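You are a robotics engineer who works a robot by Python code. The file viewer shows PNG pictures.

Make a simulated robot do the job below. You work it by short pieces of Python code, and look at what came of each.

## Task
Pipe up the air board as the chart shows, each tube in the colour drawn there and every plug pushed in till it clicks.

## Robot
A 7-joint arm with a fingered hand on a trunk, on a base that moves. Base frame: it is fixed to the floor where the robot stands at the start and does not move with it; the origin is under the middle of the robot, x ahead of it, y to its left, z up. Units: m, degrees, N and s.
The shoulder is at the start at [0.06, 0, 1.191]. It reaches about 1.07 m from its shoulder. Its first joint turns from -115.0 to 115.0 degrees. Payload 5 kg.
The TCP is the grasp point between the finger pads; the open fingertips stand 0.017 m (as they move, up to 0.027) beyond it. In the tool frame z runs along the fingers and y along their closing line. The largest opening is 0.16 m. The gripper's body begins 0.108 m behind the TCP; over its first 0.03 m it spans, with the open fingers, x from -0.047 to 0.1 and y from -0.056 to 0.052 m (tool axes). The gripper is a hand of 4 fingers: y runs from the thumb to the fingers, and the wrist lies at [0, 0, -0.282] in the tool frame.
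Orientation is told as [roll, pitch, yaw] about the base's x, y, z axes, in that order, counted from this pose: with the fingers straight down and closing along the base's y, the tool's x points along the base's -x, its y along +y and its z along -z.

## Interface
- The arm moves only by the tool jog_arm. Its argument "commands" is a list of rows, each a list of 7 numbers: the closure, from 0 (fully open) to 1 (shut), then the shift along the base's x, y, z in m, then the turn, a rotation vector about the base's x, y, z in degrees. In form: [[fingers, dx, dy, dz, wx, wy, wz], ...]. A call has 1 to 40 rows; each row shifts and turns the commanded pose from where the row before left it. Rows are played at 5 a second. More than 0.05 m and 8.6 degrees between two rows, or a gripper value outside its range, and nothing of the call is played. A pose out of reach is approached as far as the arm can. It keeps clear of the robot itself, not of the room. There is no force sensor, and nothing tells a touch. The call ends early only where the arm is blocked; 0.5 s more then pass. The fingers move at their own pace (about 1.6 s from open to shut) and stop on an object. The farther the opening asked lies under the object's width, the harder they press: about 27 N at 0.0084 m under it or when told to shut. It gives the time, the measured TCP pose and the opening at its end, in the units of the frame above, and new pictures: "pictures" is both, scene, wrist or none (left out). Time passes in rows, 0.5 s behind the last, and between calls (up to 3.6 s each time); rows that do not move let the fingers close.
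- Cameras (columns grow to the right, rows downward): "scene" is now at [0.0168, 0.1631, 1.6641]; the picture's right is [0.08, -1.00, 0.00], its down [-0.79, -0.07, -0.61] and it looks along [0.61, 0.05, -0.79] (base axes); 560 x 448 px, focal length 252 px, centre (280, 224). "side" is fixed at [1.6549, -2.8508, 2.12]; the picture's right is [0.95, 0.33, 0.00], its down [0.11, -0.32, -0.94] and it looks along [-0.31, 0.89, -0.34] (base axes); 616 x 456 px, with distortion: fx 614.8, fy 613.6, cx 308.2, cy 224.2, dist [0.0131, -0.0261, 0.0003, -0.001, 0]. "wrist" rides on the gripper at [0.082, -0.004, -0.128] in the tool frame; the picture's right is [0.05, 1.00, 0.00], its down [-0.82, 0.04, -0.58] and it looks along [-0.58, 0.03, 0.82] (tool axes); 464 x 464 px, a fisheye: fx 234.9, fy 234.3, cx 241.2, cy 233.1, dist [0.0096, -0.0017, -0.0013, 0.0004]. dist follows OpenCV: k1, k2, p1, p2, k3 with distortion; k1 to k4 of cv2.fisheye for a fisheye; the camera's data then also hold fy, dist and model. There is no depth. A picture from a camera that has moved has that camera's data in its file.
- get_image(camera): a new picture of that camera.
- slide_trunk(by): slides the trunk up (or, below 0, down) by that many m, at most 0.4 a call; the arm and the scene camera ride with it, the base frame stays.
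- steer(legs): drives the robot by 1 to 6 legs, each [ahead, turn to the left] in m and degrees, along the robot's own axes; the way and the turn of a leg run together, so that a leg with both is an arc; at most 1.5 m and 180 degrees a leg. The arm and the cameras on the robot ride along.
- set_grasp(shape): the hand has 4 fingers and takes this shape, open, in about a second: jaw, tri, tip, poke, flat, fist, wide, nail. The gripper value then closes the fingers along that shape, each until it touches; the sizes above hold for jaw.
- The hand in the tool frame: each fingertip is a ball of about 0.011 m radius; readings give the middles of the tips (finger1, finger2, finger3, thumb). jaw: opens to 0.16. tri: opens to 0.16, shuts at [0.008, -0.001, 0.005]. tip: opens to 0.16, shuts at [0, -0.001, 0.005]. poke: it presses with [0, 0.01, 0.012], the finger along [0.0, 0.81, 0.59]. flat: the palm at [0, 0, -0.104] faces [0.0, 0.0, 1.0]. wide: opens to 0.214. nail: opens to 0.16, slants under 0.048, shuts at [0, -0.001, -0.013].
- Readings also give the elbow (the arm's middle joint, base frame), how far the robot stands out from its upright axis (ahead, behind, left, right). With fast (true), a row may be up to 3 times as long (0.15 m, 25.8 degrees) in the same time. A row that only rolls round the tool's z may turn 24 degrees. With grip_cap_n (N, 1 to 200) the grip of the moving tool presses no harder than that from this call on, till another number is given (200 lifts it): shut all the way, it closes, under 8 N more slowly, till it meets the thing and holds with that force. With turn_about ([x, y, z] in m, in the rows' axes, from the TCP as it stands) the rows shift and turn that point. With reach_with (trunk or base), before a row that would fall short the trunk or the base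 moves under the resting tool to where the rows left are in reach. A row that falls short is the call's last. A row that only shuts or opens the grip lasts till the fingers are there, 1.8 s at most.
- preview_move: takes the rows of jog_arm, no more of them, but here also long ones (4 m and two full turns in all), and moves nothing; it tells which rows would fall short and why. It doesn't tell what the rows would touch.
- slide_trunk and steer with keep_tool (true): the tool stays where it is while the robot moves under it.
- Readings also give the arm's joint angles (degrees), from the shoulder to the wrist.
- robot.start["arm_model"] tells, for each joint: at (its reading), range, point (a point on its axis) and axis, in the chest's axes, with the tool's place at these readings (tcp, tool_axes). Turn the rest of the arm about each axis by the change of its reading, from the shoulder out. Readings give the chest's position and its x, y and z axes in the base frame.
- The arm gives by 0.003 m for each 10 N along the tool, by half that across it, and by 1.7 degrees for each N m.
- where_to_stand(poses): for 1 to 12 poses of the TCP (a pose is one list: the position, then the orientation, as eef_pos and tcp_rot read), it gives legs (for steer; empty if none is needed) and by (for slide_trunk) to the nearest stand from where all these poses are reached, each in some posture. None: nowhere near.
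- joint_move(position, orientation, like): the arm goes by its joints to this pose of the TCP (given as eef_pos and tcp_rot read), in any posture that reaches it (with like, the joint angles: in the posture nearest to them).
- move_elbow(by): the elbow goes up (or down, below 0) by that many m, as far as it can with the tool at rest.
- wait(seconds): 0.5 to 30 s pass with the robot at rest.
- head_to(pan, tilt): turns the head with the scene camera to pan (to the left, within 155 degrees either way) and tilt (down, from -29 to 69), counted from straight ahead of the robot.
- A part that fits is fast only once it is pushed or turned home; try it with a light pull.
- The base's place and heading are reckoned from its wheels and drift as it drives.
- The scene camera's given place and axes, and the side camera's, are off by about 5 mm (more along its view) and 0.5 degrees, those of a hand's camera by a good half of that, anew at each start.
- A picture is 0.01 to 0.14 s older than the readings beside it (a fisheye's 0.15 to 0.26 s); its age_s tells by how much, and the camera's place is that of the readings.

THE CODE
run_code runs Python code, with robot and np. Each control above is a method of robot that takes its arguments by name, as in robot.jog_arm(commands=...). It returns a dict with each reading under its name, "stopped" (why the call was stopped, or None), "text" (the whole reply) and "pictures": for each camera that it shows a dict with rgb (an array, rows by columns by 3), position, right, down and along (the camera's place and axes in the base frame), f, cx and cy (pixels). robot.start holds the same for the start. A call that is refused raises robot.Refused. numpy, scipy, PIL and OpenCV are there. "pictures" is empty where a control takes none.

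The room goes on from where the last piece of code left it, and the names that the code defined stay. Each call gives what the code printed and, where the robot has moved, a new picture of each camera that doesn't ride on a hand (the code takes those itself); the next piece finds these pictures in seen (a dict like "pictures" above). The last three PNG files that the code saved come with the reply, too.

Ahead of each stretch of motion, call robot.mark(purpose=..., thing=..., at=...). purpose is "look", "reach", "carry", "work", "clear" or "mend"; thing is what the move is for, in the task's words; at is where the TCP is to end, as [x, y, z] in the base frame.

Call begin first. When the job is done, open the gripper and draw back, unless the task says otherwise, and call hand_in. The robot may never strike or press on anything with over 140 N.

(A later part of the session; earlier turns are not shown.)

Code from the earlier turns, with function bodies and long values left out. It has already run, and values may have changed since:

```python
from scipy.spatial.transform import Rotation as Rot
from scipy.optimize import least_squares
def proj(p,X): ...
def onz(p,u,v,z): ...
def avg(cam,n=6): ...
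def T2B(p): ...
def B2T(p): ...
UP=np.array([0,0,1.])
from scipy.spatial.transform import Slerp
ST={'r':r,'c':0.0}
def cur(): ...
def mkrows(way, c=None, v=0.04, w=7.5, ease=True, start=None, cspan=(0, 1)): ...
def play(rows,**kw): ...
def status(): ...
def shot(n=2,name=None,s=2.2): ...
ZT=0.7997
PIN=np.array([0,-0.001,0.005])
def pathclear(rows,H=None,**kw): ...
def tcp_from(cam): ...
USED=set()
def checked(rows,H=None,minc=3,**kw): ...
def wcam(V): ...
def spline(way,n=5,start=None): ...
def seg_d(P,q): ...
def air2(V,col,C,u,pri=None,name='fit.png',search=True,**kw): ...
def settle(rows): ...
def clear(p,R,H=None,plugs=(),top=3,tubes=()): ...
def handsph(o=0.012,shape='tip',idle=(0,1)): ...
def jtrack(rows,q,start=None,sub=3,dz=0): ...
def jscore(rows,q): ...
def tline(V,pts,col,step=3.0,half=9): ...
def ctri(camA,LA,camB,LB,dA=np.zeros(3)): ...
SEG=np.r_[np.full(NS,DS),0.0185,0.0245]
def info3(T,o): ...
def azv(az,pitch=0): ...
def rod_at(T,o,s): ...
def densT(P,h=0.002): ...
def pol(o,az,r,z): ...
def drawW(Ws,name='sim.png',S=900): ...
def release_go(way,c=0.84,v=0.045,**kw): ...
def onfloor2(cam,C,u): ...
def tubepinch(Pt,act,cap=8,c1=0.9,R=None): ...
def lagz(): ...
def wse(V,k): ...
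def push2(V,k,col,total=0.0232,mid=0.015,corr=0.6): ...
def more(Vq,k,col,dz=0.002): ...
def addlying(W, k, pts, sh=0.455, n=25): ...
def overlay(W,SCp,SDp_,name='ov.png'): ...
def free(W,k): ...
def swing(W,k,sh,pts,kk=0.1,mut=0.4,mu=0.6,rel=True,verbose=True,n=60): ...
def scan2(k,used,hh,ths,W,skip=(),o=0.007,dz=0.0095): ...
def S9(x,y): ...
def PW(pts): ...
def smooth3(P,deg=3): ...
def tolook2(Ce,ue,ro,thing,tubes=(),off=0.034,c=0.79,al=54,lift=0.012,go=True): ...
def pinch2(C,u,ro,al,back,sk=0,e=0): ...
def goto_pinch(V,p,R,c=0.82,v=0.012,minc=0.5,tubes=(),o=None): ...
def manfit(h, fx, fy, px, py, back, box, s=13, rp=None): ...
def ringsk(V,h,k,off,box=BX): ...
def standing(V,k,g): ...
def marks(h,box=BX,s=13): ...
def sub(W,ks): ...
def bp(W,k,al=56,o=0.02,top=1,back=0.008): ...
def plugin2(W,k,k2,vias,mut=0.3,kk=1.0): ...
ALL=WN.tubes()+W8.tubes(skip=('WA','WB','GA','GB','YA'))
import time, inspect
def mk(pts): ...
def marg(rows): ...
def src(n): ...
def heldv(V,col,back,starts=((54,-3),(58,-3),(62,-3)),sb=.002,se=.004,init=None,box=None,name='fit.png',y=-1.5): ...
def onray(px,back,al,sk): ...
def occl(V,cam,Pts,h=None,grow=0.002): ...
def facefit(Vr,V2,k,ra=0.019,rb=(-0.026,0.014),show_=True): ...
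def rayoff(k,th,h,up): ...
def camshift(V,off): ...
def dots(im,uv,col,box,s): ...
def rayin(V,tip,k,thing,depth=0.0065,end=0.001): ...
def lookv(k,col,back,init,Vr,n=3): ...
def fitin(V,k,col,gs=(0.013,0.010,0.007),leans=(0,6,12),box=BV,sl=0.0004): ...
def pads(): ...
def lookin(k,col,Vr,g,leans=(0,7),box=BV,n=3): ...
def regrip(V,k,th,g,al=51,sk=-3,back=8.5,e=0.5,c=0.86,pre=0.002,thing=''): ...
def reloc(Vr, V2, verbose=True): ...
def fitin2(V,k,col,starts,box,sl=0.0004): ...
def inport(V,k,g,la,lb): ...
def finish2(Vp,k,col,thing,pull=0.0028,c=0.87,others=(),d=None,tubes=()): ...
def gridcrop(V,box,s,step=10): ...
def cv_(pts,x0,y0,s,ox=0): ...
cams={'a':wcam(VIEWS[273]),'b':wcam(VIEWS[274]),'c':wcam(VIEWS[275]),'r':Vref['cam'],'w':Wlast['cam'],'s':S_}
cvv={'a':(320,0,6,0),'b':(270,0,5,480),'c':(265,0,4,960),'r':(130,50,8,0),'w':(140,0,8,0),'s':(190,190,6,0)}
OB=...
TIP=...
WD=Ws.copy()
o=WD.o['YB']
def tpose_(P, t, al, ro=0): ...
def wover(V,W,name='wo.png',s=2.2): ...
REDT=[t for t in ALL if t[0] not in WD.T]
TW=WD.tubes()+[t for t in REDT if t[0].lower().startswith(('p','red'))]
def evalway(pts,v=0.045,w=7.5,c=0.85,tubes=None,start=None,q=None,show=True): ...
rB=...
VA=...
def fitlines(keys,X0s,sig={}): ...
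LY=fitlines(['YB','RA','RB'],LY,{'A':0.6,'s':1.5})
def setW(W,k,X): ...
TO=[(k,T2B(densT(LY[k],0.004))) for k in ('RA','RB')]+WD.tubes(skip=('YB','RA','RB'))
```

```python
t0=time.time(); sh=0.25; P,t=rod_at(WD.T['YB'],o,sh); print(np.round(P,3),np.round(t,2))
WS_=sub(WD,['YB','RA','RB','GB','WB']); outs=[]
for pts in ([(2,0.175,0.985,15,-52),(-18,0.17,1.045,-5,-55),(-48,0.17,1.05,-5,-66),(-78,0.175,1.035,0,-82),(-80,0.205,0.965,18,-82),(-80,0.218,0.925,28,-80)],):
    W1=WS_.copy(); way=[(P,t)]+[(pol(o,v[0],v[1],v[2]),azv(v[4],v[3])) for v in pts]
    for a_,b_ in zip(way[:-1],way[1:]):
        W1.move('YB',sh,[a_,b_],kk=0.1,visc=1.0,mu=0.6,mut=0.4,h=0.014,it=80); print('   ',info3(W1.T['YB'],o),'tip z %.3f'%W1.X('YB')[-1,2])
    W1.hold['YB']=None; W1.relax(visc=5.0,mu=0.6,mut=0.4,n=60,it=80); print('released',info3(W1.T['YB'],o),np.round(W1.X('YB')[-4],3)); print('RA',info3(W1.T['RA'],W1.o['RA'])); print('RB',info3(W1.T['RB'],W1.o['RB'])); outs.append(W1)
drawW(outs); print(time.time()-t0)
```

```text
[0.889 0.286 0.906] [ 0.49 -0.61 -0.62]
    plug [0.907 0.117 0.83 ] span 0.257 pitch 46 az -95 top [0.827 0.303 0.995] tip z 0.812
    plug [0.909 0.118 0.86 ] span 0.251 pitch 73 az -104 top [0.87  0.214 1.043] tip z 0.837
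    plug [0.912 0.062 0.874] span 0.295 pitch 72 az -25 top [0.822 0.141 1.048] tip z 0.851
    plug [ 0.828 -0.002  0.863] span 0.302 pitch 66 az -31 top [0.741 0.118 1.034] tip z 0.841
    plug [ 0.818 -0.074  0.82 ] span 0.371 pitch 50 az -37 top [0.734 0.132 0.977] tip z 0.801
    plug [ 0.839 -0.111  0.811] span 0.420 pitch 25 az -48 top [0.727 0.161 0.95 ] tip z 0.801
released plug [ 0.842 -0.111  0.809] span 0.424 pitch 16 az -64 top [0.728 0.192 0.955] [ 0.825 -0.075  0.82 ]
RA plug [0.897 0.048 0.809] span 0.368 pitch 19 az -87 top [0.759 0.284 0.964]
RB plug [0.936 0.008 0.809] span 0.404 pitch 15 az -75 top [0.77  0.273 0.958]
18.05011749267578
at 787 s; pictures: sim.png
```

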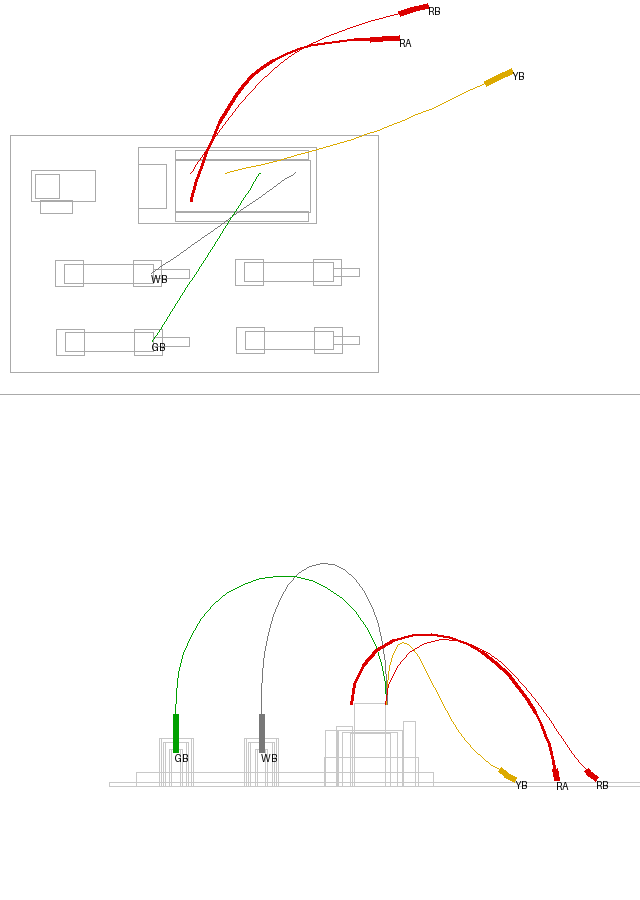

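```python
pP,RP=tpose_(P,t,-48,-15); ph=pP-RP[:,2]*0.035
rows=settle(mkrows(spline([((ST['cmd'][0]+ph)/2+UP*0.012,Slerp([0,1],Rot.from_matrix([ST['cmd'][1],RP]))(0.6).as_matrix()),(ph,RP)]),c=0.87,v=0.028,w=5)); print(jscore(rows,ST['r']['joint angles']))
if checked(rows,plugs=USED,tubes=TO+[('YB',T2B(densT(LY['YB'],0.004)))],minc=4,H=handsph(0.021)):
    play(rows); status(); robot.get_image(camera='wrist'); VB=shot(3,'w.png'); wover(VB,sub(WD,['YB','RA','RB']))
```

```text
q6 85 err 0.065 q1max 5 q5max 162 elz 1.32-1.39
rows 7 clear ((18.6, 'YB', 'f20'), 5) would fall short: row 4, 5, 6 (row 4: the arm is stretched; short by 0.02 m and 3.0 degrees; no clear posture reaches the last pose from here; it does with the base 0.2 m ahead and 0.0 to the left; it does with the tool turned by [28.0, -9.0, 2.0] degrees about the base axes; with reach_with the robot looks for a place from which the rows are in reach)
at 787 s; pictures: scene, side
```

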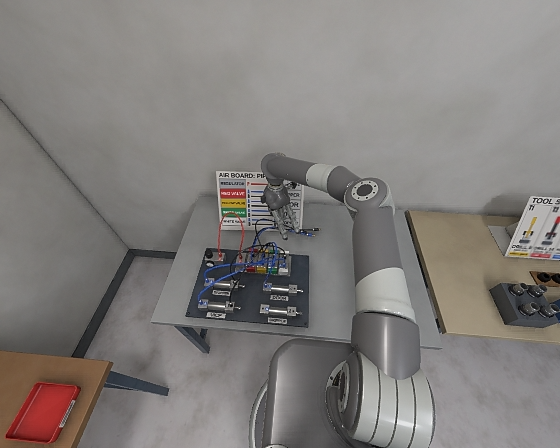

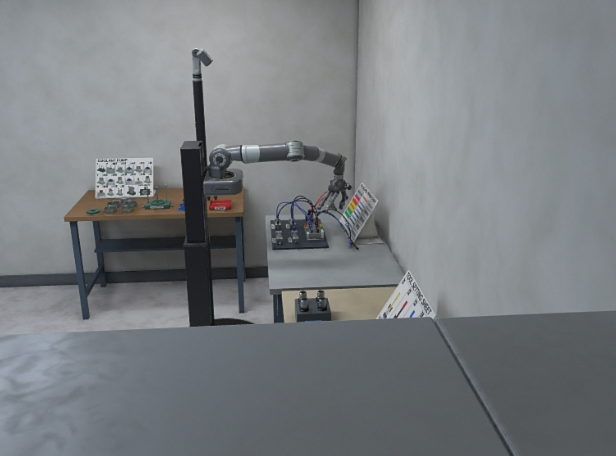

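```python
SHD=np.array([0.174,-0.016,1.374]); wdst=lambda p,R:np.linalg.norm(B2T(p-R[:,2]*0.282)-SHD)
print(wdst(*cur()), wdst(pP,RP)); res=[]; H18=handsph(0.018)
for sh in (0.23,0.24,0.25,0.26):
    P,t=rod_at(WD.T['YB'],o,sh)
    for al in (35,45,55,65,75):
        for ro in (-10,-5,0,5,10,15,20):
            for yw in (-15,0,15):
                p,R=tpose_(P,t,-al,ro); R=R@Rot.from_rotvec([0,0,np.radians(yw)]).as_matrix(); p=T2B(P)-R@PIN; wd=wdst(p,R)
                if wd<0.785: res.append((sh,al,ro,yw,round(wd,3),clear(p,R,H18,top=2,plugs=USED,tubes=TO)))
for sh in (0.23,0.24,0.25,0.26):
    for r in sorted([r for r in res if r[0]==sh],key=lambda r:-r[5][0][0])[:4]: print(r)
```

```text
0.7093880764178487 0.843982499215833
(0.23, 35, -10, -15, np.float64(0.782), [(25.0, 'RB', 'f20'), (25.8, 'RA', 'f2n')])
(0.23, 35, -5, -15, np.float64(0.769), [(23.4, 'RB', 'f20'), (24.5, 'RA', 'f20')])
(0.23, 45, 0, -15, np.float64(0.773), [(21.3, 'RB', 'f20'), (22.3, 'RA', 'f20')])
(0.23, 35, 0, -15, np.float64(0.756), [(20.9, 'RB', 'f2k1'), (21.1, 'RA', 'f2k1')])
(0.24, 35, -5, -15, np.float64(0.783), [(21.3, 'RA', 'f2k1'), (21.9, 'RB', 'f20')])
(0.24, 45, 0, -15, np.float64(0.781), [(19.3, 'RA', 'f20'), (19.7, 'RB', 'f20')])
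(0.24, 35, 0, -15, np.float64(0.77), [(17.9, 'RA', 'f2k1'), (18.4, 'RB', 'f2k1')])
(0.24, 55, 5, -15, np.float64(0.779), [(16.6, 'RA', 'f20'), (17.6, 'RB', 'f20')])
(0.25, 35, 0, -15, np.float64(0.781), [(15.1, 'RA', 'f2k1'), (16.4, 'RB', 'f2k1')])
(0.25, 55, 5, -15, np.float64(0.782), [(13.6, 'RA', 'f2k1'), (16.2, 'RB', 'f2k1')])
(0.25, 45, 5, -15, np.float64(0.772), [(12.9, 'RA', 'f2k1'), (14.8, 'RB', 'f2k1')])
(0.25, 65, 10, -15, np.float64(0.777), [(10.4, 'RA', 'f2k1'), (13.6, 'RB', 'f2k1')])
(0.26, 55, 5, -15, np.float64(0.782), [(9.9, 'RA', 'f2k1'), (13.8, 'RB', 'f2k1')])
(0.26, 45, 5, -15, np.float64(0.777), [(9.3, 'RA', 'f2k1'), (12.4, 'RB', 'f2k1')])
(0.26, 65, 10, -15, np.float64(0.772), [(6.8, 'RA', 'f2k1'), (11.2, 'RB', 'f2k1')])
(0.26, 55, 10, -15, np.float64(0.763), [(6.5, 'RA', 'f2k1'), (10.2, 'RB', 'f2k1')])
at 787 s; pictures: none, as the robot has not moved
```

```python
sh=0.245; P,t=rod_at(WD.T['YB'],o,sh); RP=tpose_(P,t,-45,3)[1]@Rot.from_rotvec([0,0,np.radians(-15)]).as_matrix(); pP=T2B(P)-RP@PIN; ph=pP-RP[:,2]*0.035; print(np.round(P,4),wdst(pP,RP),np.round(B2T(RP.T),2))
rows=settle(mkrows(spline([((ST['cmd'][0]+ph)/2+UP*0.012,Slerp([0,1],Rot.from_matrix([ST['cmd'][1],RP]))(0.6).as_matrix()),(ph,RP)]),c=0.87,v=0.028,w=5)); print(jscore(rows,ST['r']['joint angles']))
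if checked(rows,plugs=USED,tubes=TO+[('YB',T2B(densT(LY['YB'],0.004)))],minc=4,H=handsph(0.021)):
    play(rows); status(); robot.get_image(camera='wrist'); VB=shot(3,'w.png'); wover(VB,sub(WD,['YB','RA','RB']))
```

```text
[0.8864 0.2889 0.909 ] 0.774905782606046 [[ 0.81 -0.58  0.13]
 [-0.58 -0.82 -0.01]
 [ 0.11 -0.07 -0.99]]
q6 83 err 0.000 q1max 7 q5max 133 elz 1.34-1.40
rows 7 clear ((17.0, 'YB', 'th0'), 5) every row is in reach
t 789.2 tcp [0.6995 0.6107 0.9502] T [0.8825 0.2888 0.9502] rot [-0.5, 7.0, 167.5] open 0.0212 | meas-cmd mm [ 1.6 -1.3  1.6] deg [ 0.02  0.2  -0.06] q [-8.7, 92.6, 62.9, 36.6, 127.6, -83.2, 14.5]
at 789 s; pictures: scene, side, w.png, wo.png
```

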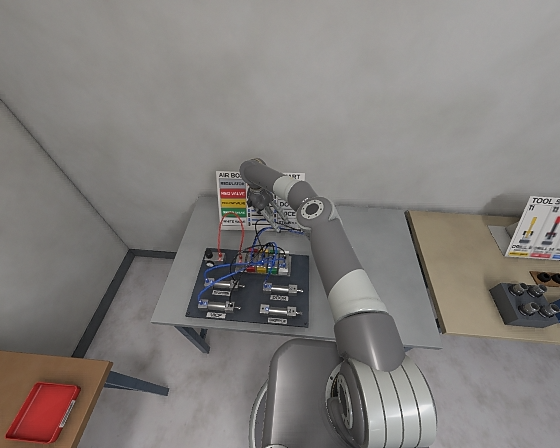

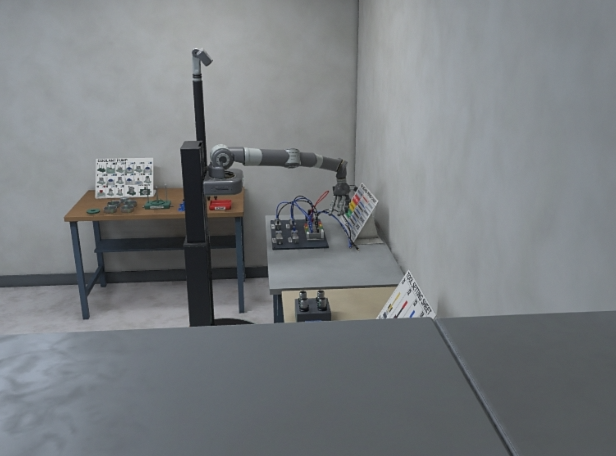

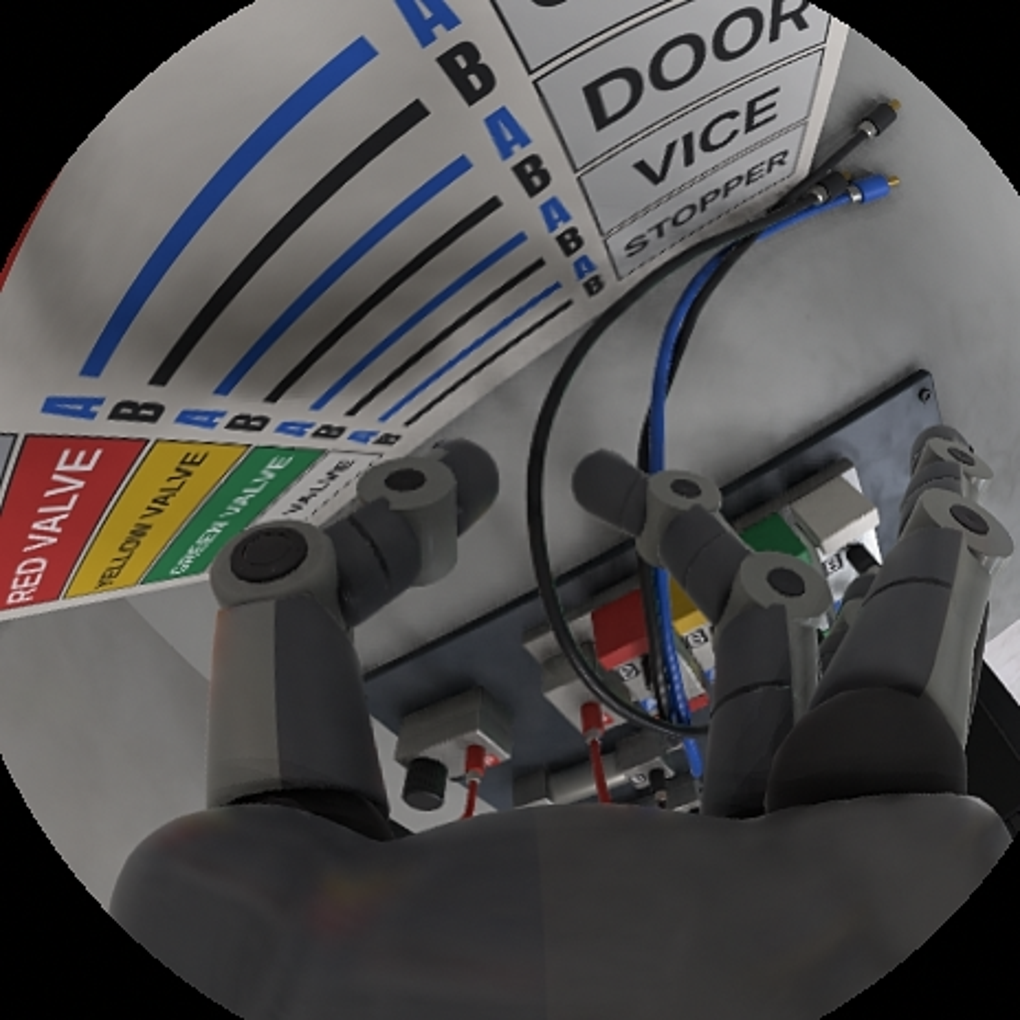

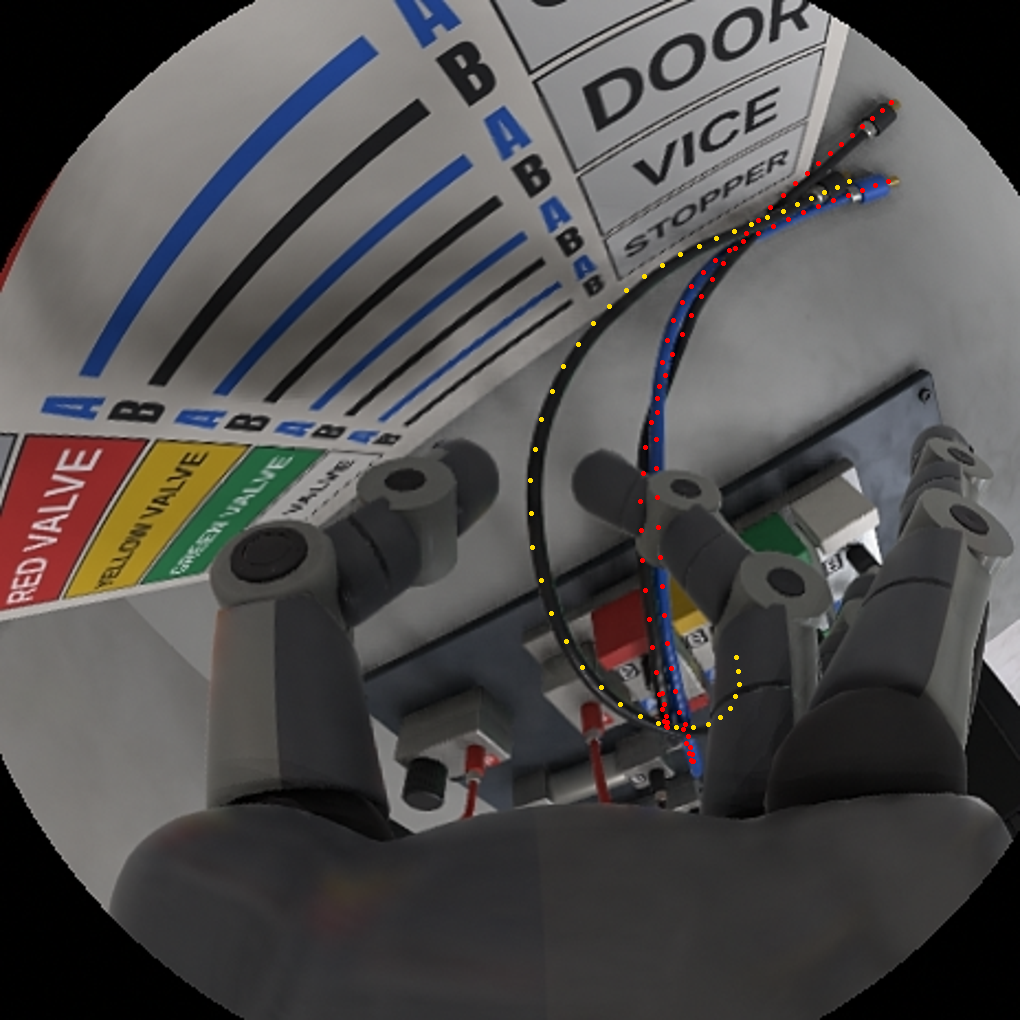

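```python
LB,wB=tline(VB,PW([(640,283),(600,322),(565,370),(542,425),(533,485),(537,550),(552,610)]),'k',half=7); LA,wA=tline(VA,PW([(470,216),(440,250),(415,283),(392,325),(373,375),(366,420),(368,455)]),'k',half=6)
cB,cA=wcam(VB),wcam(VA); X=ctri(cB,LB,cA,LA)
for x,w in zip(X[::3],wB[::3]):
    q=B2T(x[:3]); Dn=densT(LY['YB'],0.001); j=np.linalg.norm(Dn-q,axis=1).argmin(); print(np.round(q,4),round(x[3],2),'w*d %.1f'%(w*np.linalg.norm(x[:3]-cB['position'])/235*1e3),'model off',np.round((Dn[j]-q)*1e3,1))
cams['B']=cB; cvv['B']=(0,0,2.2,0); OB['YB']['B']=[tuple((p+.5)*2.2) for p in LB[::4]]+[(575,665),(620,707),(680,730)]; OB['YB']['A']=[tuple((p+.5)*2.2) for p in LA[::4]]+[(585,112),(550,145),(440,592),(480,614),(530,626),(580,624),(625,610),(648,585)]
LY.update(fitlines(['YB'],LY,{'A':0.4,'B':0.4,'s':2,'r':1.5,'w':1.5})); setW(WD,'YB',LY['YB']); print(np.round(rod_at(WD.T['YB'],o,0.245)[0],4))
```

```text
[0.9073 0.2226 0.8677] 0.01 w*d 5.4 model off [ 1.7  2.9 -5.5]
[0.9065 0.2315 0.8727] 0.01 w*d 5.4 model off [ 1.8  3.5 -5.3]
[0.9056 0.24   0.877 ] 0.0 w*d 5.6 model off [ 1.1  3.4 -4.4]
[0.9038 0.2506 0.8838] 0.0 w*d 5.2 model off [ 0.7  3.6 -4.3]
[0.9018 0.258  0.8877] 0.01 w*d 5.4 model off [ 0.4  2.3 -3.5]
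[0.8994 0.2649 0.8924] 0.01 w*d 5.4 model off [ 0.4  2.4 -3.1]
[0.8967 0.2712 0.8973] 0.01 w*d 5.7 model off [-0.   2.5 -2.6]
[0.8936 0.2769 0.9026] 0.01 w*d 5.3 model off [-0.3  2.2 -3. ]
[0.8903 0.2826 0.9066] 0.01 w*d 5.3 model off [-0.3  2.  -2.1]
[0.8864 0.2874 0.911 ] 0.01 w*d 6.0 model off [-0.6  1.8 -1.6]
[0.8822 0.2917 0.9154] 0.02 w*d 5.2 model off [-0.4  1.4 -1.7]
[0.8774 0.2957 0.9188] 2.51 w*d 5.5 model off [ 0.5  1.3 -0.8]
[0.8724 0.2992 0.9222] 9.37 w*d 5.0 model off [ 1.1  0.9 -0. ]
[0.8678 0.3017 0.9275] 16.16 w*d 5.6 model off [ 0.   1.7 -0.6]
[0.8639 0.3037 0.9338] 22.89 w*d 5.1 model off [-0.9  2.5 -2.7]
[0.8605 0.3049 0.9409] 29.51 w*d 5.3 model off [-2.9  3.6 -6. ]
[0.8579 0.3052 0.949 ] 35.96 w*d 4.8 model off [ -5.3   4.6 -11. ]
[0.8555 0.3044 0.9605] 44.19 w*d 4.7 model off [ -9.4   7.3 -18.4]
YB 60.9 max change 3.2 mm
[0.8865 0.2873 0.911 ]
at 789 s; pictures: none, as the robot has not moved
```

```python
P=np.array([0.8864,0.2876,0.9107]); act=tcp_from(wcam(VB))
Vt=tubepinch(P,act)
RzY=Rot.from_rotvec([0,0,np.radians(-12)]).as_matrix()
def rway(pts):
    out=[]
    for az,r,z,pit,hd,ro in pts: Pq=pol(o,az,r,z); R=tpose_(Pq,azv(hd,pit),-48,ro)[1]@RzY; out.append((T2B(Pq)-R@PIN,R))
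    return out
way=rway([(2,0.172,0.985,22,-50,4),(-18,0.163,1.033,6,-56,5),(-48,0.163,1.04,2,-68,5),(-76,0.17,1.028,6,-82,5),(-79,0.198,0.967,20,-83,5),(-79,0.212,0.93,29,-82,5)])
rows=settle(mkrows(spline(way),v=0.03,w=6)); print(jscore(rows,ST['r']['joint angles'])); print(checked(rows,plugs=USED,tubes=TO,H=handsph(0.004)))
```

```text
[ 0.0017 -0.0033 -0.0345] [(34.0, 'chart', 'thn')]
t 791.4 tcp [0.7026 0.6105 0.9149] T [0.8853 0.2874 0.9149] rot [-0.5, 7.0, 167.4] open 0.0001 | meas-cmd mm [1.9 0.9 0.7] deg [ 0.02  0.2  -0.16] q [-10.9, 96.4, 62.7, 31.0, 126.6, -81.1, 11.2]
pad distance 27.7
q6 66 err 0.000 q1max 20 q5max 130 elz 1.33-1.51
rows 17 clear ((26.5, 'RA', 'f3k1'), 0) every row is in reach
True
at 791 s; pictures: scene, side, w.png
```

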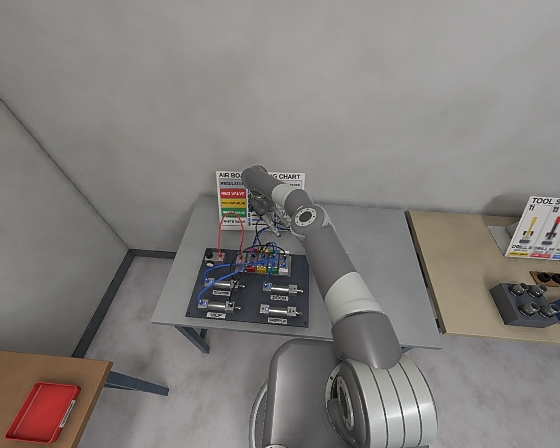

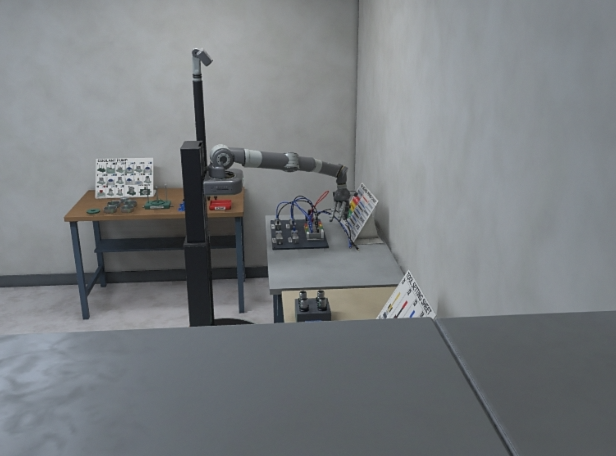

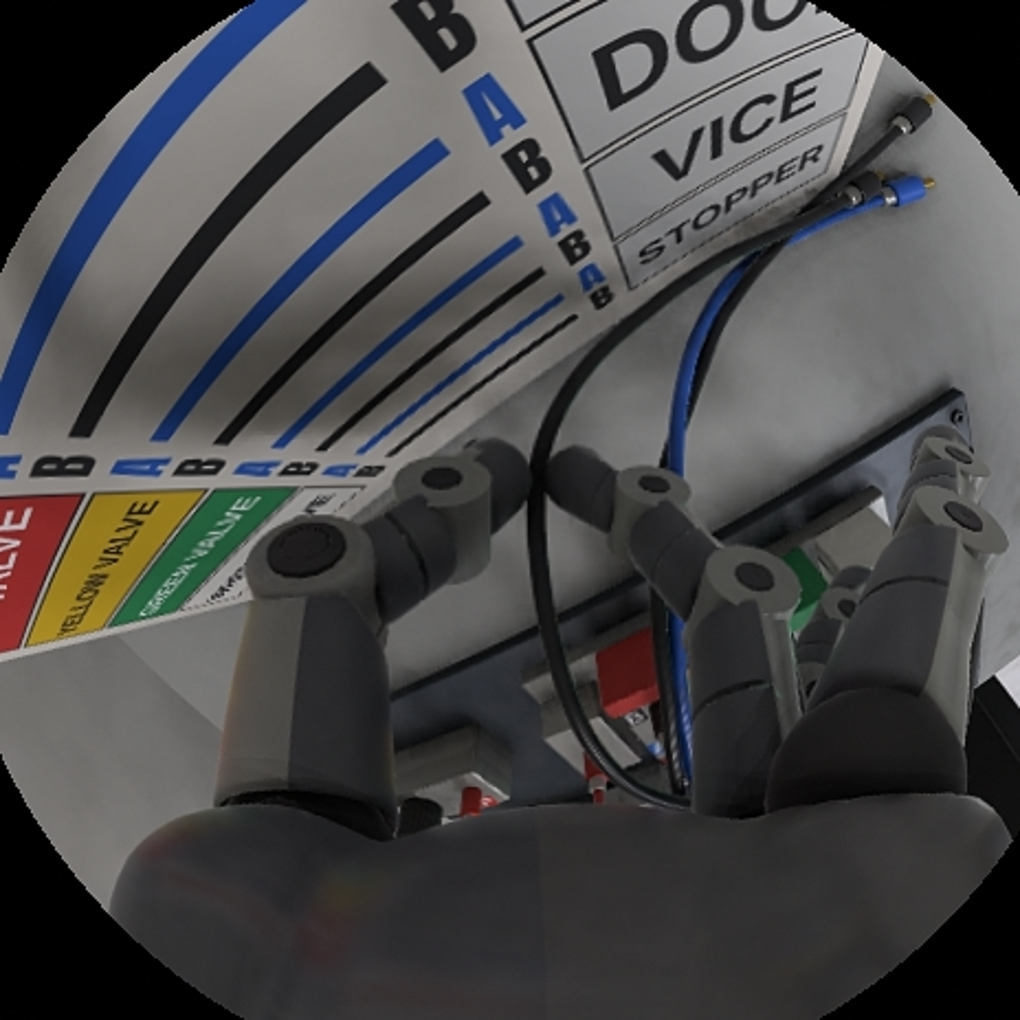

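```python
way=rway([(-2,0.172,0.985,22,-55,4),(-25,0.163,1.033,6,-66,5),(-52,0.163,1.04,2,-74,5),(-76,0.17,1.028,6,-82,5),(-79,0.195,0.972,19,-83,5),(-79,0.208,0.94,27,-82,5)])
rows=settle(mkrows(spline(way),v=0.028,w=6)); print(jscore(rows,ST['r']['joint angles']))
if checked(rows,plugs=USED,tubes=TO,H=handsph(0.004)):
    robot.mark(purpose='carry',thing='black tube of the yellow valve, out from the chart to where its end can be gripped',at=[float(x) for x in way[-1][0]]); play(rows); status(); print(pads()); robot.get_image(camera='wrist'); V=shot(3,'w.png')
```

```text
q6 69 err 0.000 q1max 19 q5max 130 elz 1.33-1.51
rows 18 clear ((25.9, 'RA', 'f2k1'), 0) every row is in reach
t 795.5 tcp [0.6653 0.3508 0.9446] T [0.7495 0.063  0.9446] rot [-1.4, 15.3, 129.7] open 0.0001 | meas-cmd mm [ 2.   0.4 -0.2] deg [ 0.18  0.08 -0.24] q [19.7, 72.4, 48.2, 94.4, 114.8, -69.8, 71.0]
(np.float64(26.0), [[-0.0001, 0.0116, 0.0081], [0.0002, -0.0143, 0.006]])
at 795 s; pictures: scene, side, w.png
```

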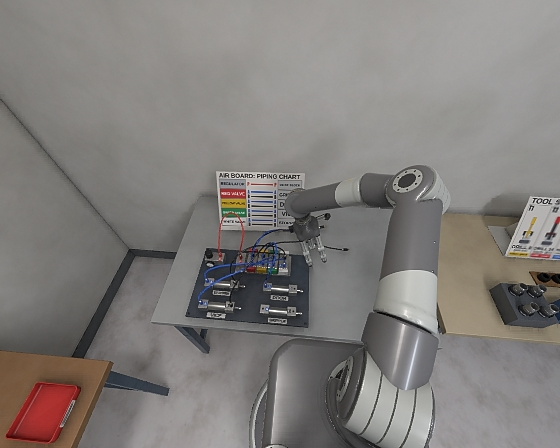

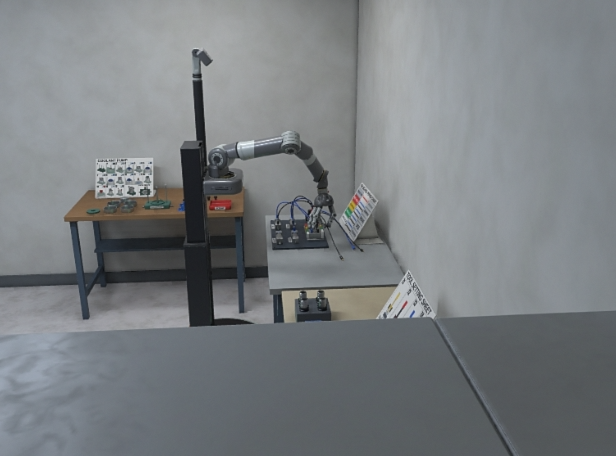

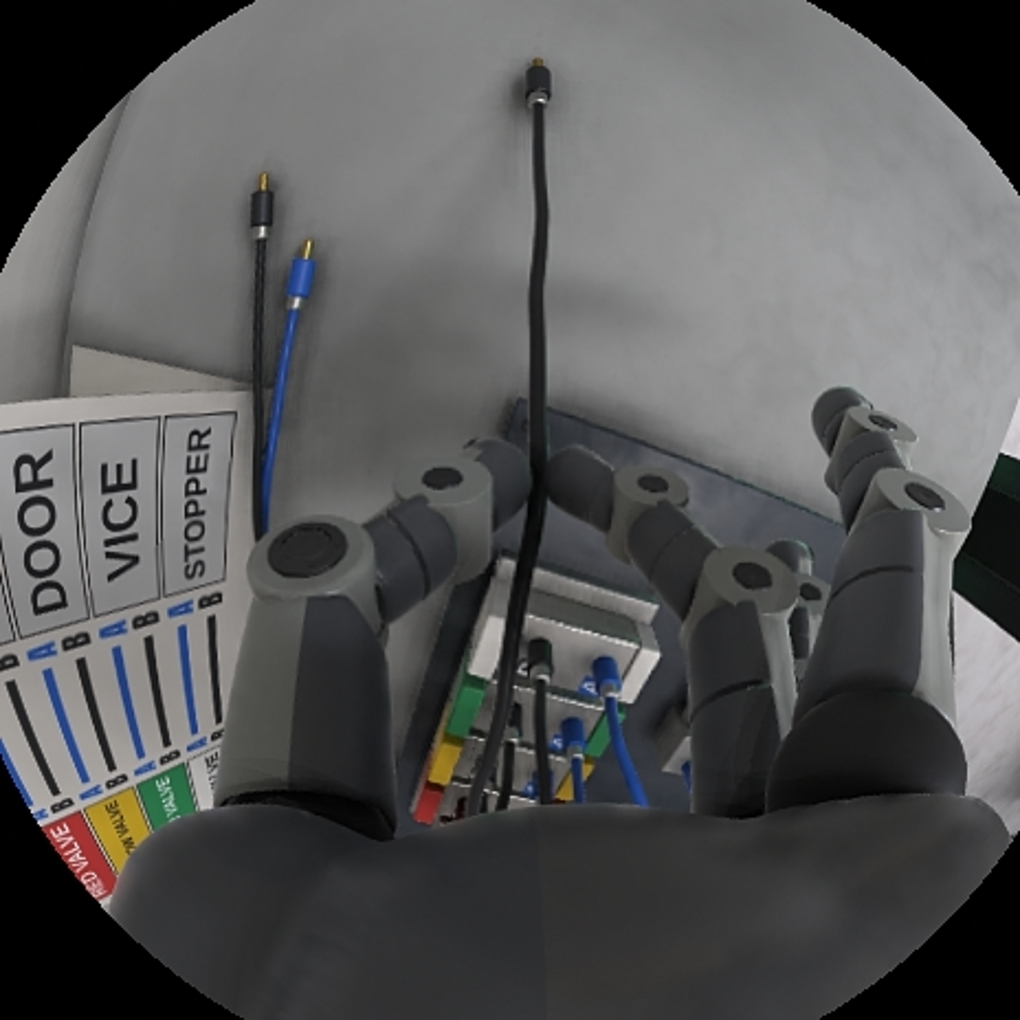

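```python
cv0=wcam(V); C0=onz(cv0,*PW([(538,80)])[0],ZT+0.014); u0=T2B(azv(-70,30)); print(B2T(C0))
Cp,up_=air2(V,'k',C0,u0,search=False); Cf=onfloor2(cv0,Cp,up_); print(np.round(B2T(Cf),4),np.round(B2T(up_),3))
tipP=onz(cv0,*PW([(538,60)])[0],ZT+0.0025); print('tip',np.round(B2T(tipP),4))
W1=sub(WD,['YB','GB','WB']); W1.T['YB']=outs[0].T['YB'].copy()
W1.move('YB',0.245,[rod_at(W1.T['YB'],o,0.245),(B2T(cur()[0]+cur()[1]@PIN),azv(-76,27))],kk=0.1,visc=1.0,mu=0.6,it=80); W1.relax(n=20,visc=3,it=80); print(info3(W1.T['YB'],o))
```

```text
[ 0.8157 -0.1178  0.8137]
air2: T [ 0.8171 -0.1225  0.8015] head 312.8 pitch 29.8 cost 506 n 364 dist 0.3274
[ 0.8149 -0.1162  0.8142] [ 0.293 -0.816 -0.498]
tip [ 0.8226 -0.1372  0.8022]
plug [ 0.835 -0.107  0.814] span 0.415 pitch 31 az -57 top [0.732 0.144 0.959]
at 795 s; pictures: fit.png
```

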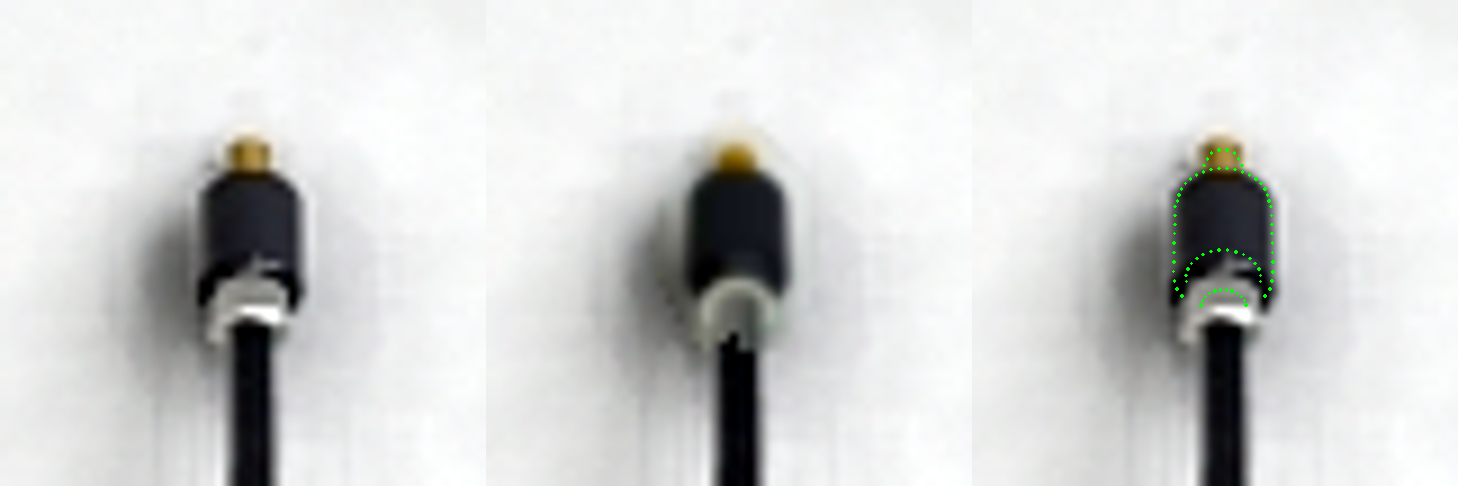

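```python
W1.hold['YB']=None; W1.relax(visc=5.0,mu=0.6,mut=0.4,n=40,it=80); print(info3(W1.T['YB'],o)); XY=W1.X('YB').copy(); XY[:,:2]+=np.linspace(0,1,len(XY))[:,None]*(np.array([0.8226,-0.139])-XY[-1,:2])
TY=[('YB',T2B(densT(XY,0.004)))]+TO
p0,R0_=ST['cmd']; print(np.round(B2T(R0_.T),2))
way=[(p0+UP*0.028+T2B(azv(-72))*0.012,Rot.from_rotvec(UP*np.radians(8)).as_matrix()@R0_)]+mk([(0.765,-0.005,0.955,-190,95),(0.765,-0.05,0.925,-130,86),(0.765,-0.072,0.885,-80,80)])
rows=release_go(way,c=0.85,v=0.035); tr=jtrack(rows,ST['r']['joint angles']); print([np.round(q).astype(int).tolist() for q,_,_ in tr[::5]],jscore(rows,ST['r']['joint angles'])); print(pathclear(rows[3:],plugs=USED,tubes=TY,H=handsph(0.022)))
ok=checked(rows,plugs=USED,tubes=TO,H=handsph(0.022))
```

```text
plug [ 0.836 -0.106  0.81 ] span 0.417 pitch 19 az -63 top [0.724 0.194 0.959]
[[ 0.28 -0.92  0.27]
 [-0.95 -0.3  -0.02]
 [ 0.1  -0.25 -0.96]]
[[20, 72, 48, 95, 115, -70, 71], [35, 71, 58, 101, 110, -67, 30], [42, 83, 64, 93, 114, -72, -23], [43, 89, 67, 86, 117, -83, -65], [43, 93, 68, 86, 109, -88, -99]] q6 67 err 0.000 q1max 44 q5max 117 elz 1.32-1.49
((-2.7, 'YB', 'f2n'), 20)
rows 25 clear ((68.6, 'table', 'f10'), 23) every row is in reach
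at 795 s; pictures: scene, side
```

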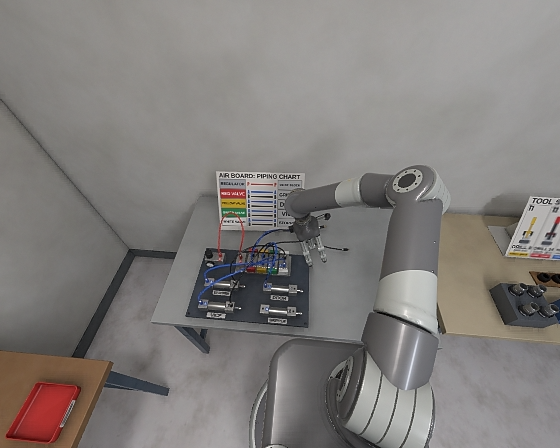

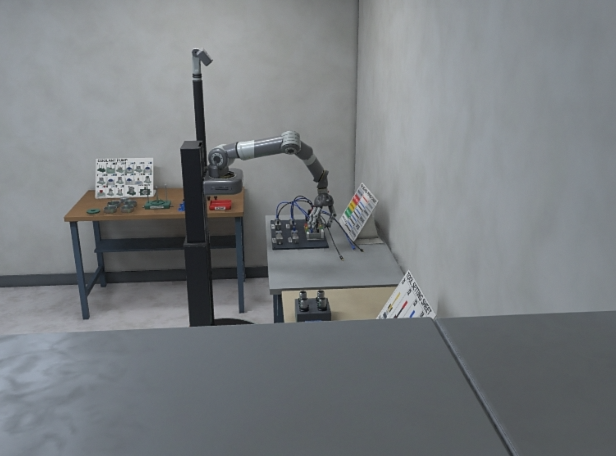

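```python
def rowclear(rows,H,**kw):
    p,R=ST['cmd']; out=[]
    for row in rows: p=p+row[1:4]; R=Rot.from_rotvec(np.radians(row[4:7])).as_matrix()@R; out.append(clear(p,R,H,top=1,plugs=USED,**kw)[0])
    return out
cl=rowclear(rows,handsph(0.022),tubes=TY); print([c[0] for c in cl])
if ok and min(c[0] for c in cl[3:])>5:
    robot.mark(purpose='reach',thing='free end of the black tube of the yellow valve',at=[float(x) for x in T2B(np.array([0.805,-0.085,0.825]))]); play(rows,grip_cap_n=200); status(); robot.get_image(camera='wrist'); VA=shot(3,'w.png')
```

```text
[18.3, 29.5, 52.3, 64.1, 68.6, 67.6, 62.8, 55.8, 48.9, 43.5, 40.7, 40.3, 40.7, 41.8, 44.1, 47.0, 49.7, 52.0, 53.5, 54.3, 48.4, 41.8, 34.7, 31.1, 31.1]
t 800.6 tcp [0.7358 0.2333 0.8904] T [ 0.7685 -0.0727  0.8904] rot [-0.2, -10.2, -56.7] open 0.0221 | meas-cmd mm [ 3.1 -0.6  0.5] deg [-0.28  0.06  0.26] q [43.7, 95.3, 67.9, 87.2, 102.5, -87.9, -116.2]
at 801 s; pictures: scene, side, w.png
```

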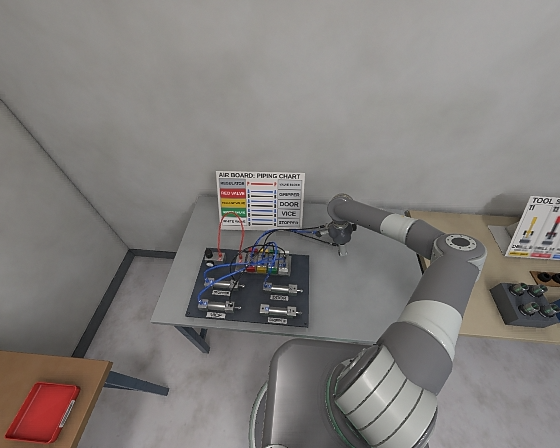

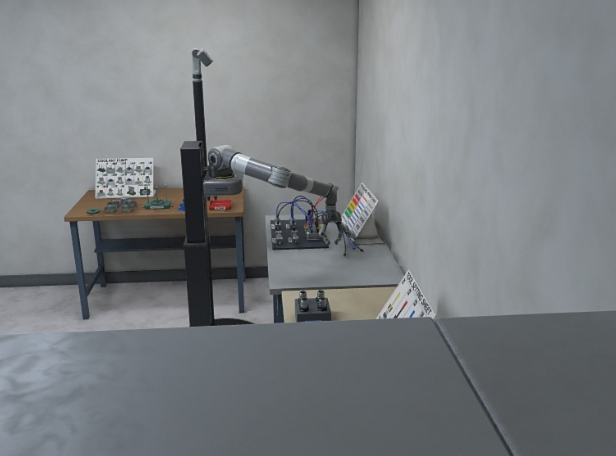

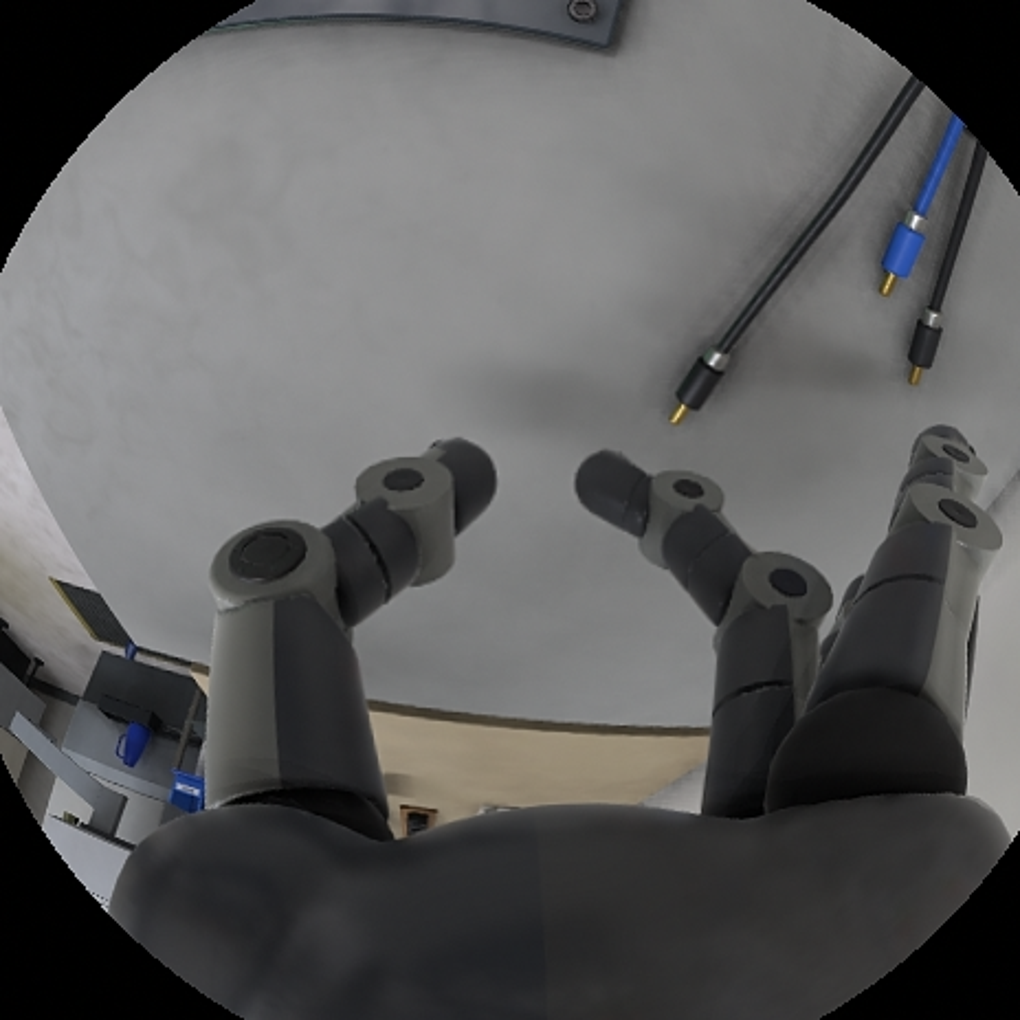

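```python
status()
cA=wcam(VA); C0=onz(cA,*PW([(700,383)])[0],ZT+0.008); T0=onz(cA,*PW([(675,421)])[0],ZT+0.004); u0=(T0-C0)/np.linalg.norm(T0-C0); print(np.round(B2T(C0),4),np.round(B2T(u0),3))
Cp,up_=air2(VA,'k',C0,u0,search=False); Cf=onfloor2(cA,Cp,up_); print(np.round(B2T(Cf),4),np.round(B2T(up_),3))
SCp=avg('scene',6); gridcrop(SCp,(235,205,365,280),9).save('sc.png'); SDp=avg('side',8); gridcrop(SDp,(285,195,375,265),12).save('sd.png')
```

```text
t 800.6 tcp [0.7358 0.2333 0.8904] T [ 0.7685 -0.0727  0.8904] rot [-0.2, -10.2, -56.7] open 0.0221 | meas-cmd mm [ 3.1 -0.6  0.5] deg [-0.28  0.06  0.26] q [43.7, 95.3, 67.9, 87.2, 102.5, -87.9, -116.2]
[ 0.8423 -0.065   0.8077] [-0.041 -0.987 -0.158]
air2: T [ 0.8453 -0.0681  0.8015] head 284.0 pitch -0.9 cost 1024 n 729 dist 0.2441
[ 0.8428 -0.0657  0.8065] [-0.156 -0.988  0.016]
at 801 s; pictures: fit.png, sc.png, sd.png
```

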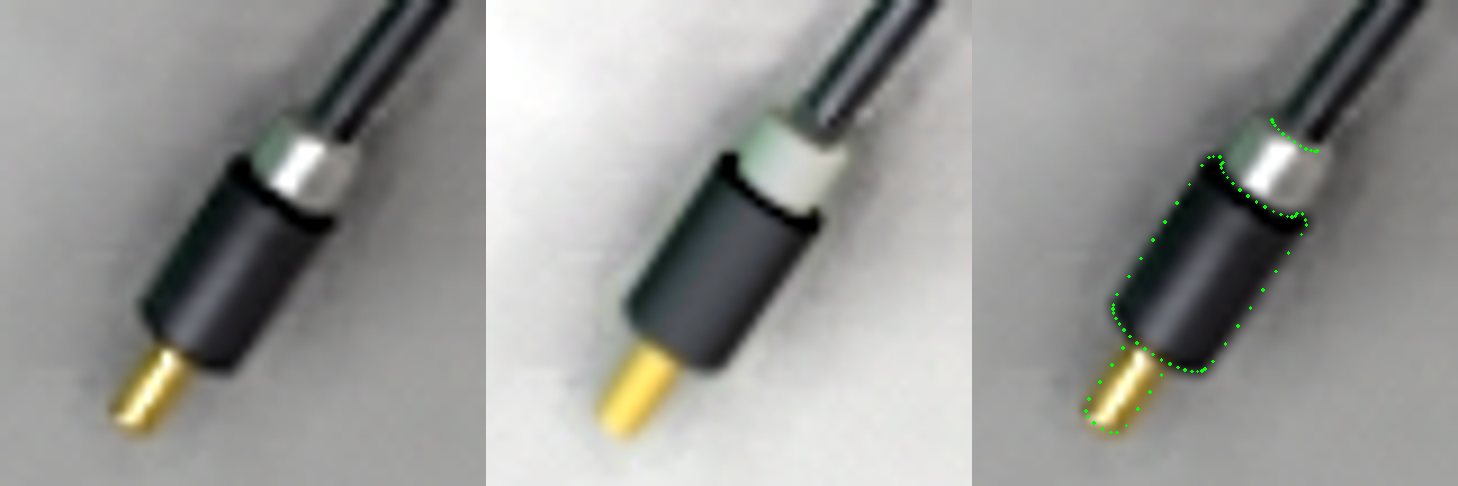

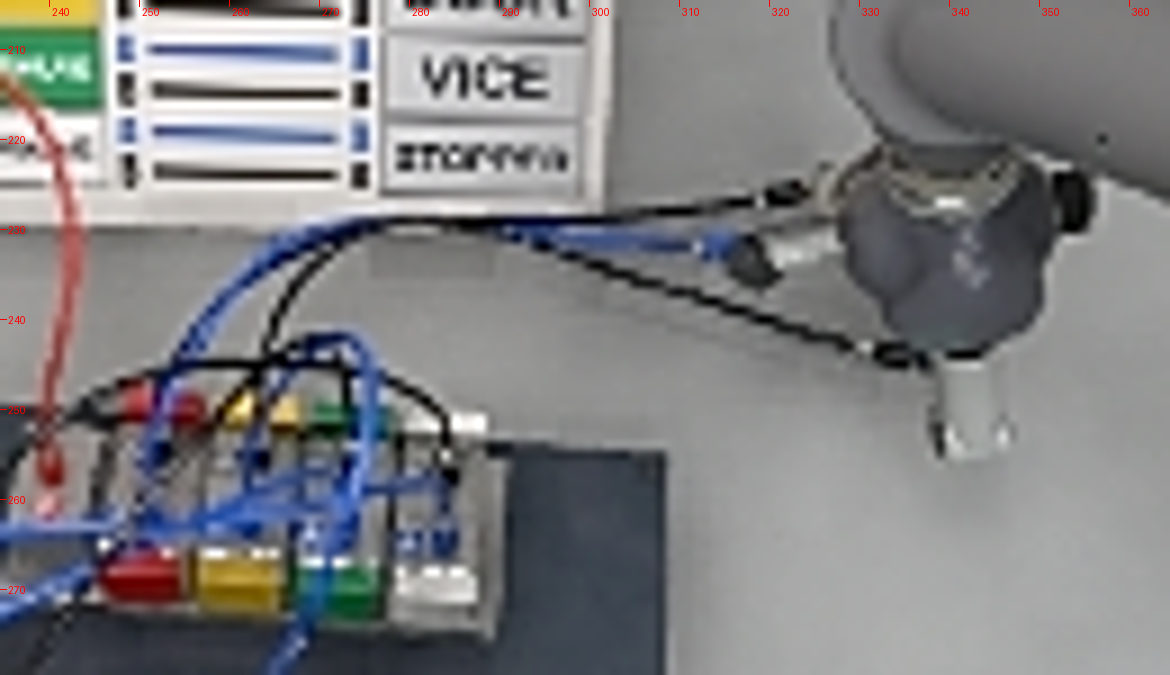

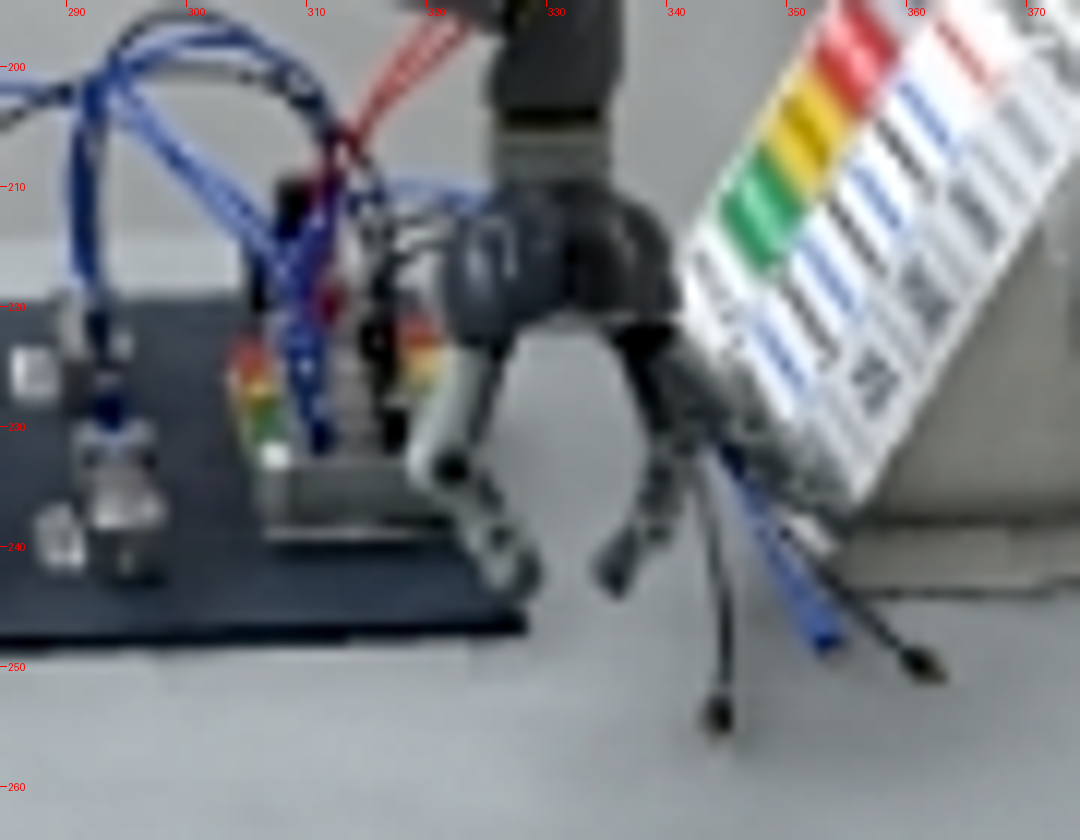

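```python
rows=settle(mkrows(spline(mk([(0.81,-0.048,0.88,-90,76),(0.850,-0.012,0.852,-100,74)])),v=0.03,w=6)); print(jscore(rows,ST['r']['joint angles']))
if checked(rows,plugs=USED,tubes=TO,H=handsph(0.022),minc=8):
    robot.mark(purpose='reach',thing='free end of the black tube of the yellow valve',at=[float(x) for x in T2B(np.array([0.85,-0.01,0.82]))]); play(rows); status(); robot.get_image(camera='wrist'); VB=shot(4,'w.png')
```

```text
q6 89 err 0.000 q1max 41 q5max 111 elz 1.28-1.32
rows 6 clear ((29.2, 'RB', 'f10'), 4) every row is in reach
t 802.2 tcp [0.7889 0.3219 0.8562] T [ 0.852  -0.0119  0.8562] rot [-0.1, -16.2, -77.1] open 0.0221 | meas-cmd mm [ 1.1 -0.7 -0.6] deg [-0.22  0.05 -0.13] q [18.5, 101.0, 68.0, 50.8, 111.0, -92.6, -105.2]
at 802 s; pictures: scene, side, w.png
```

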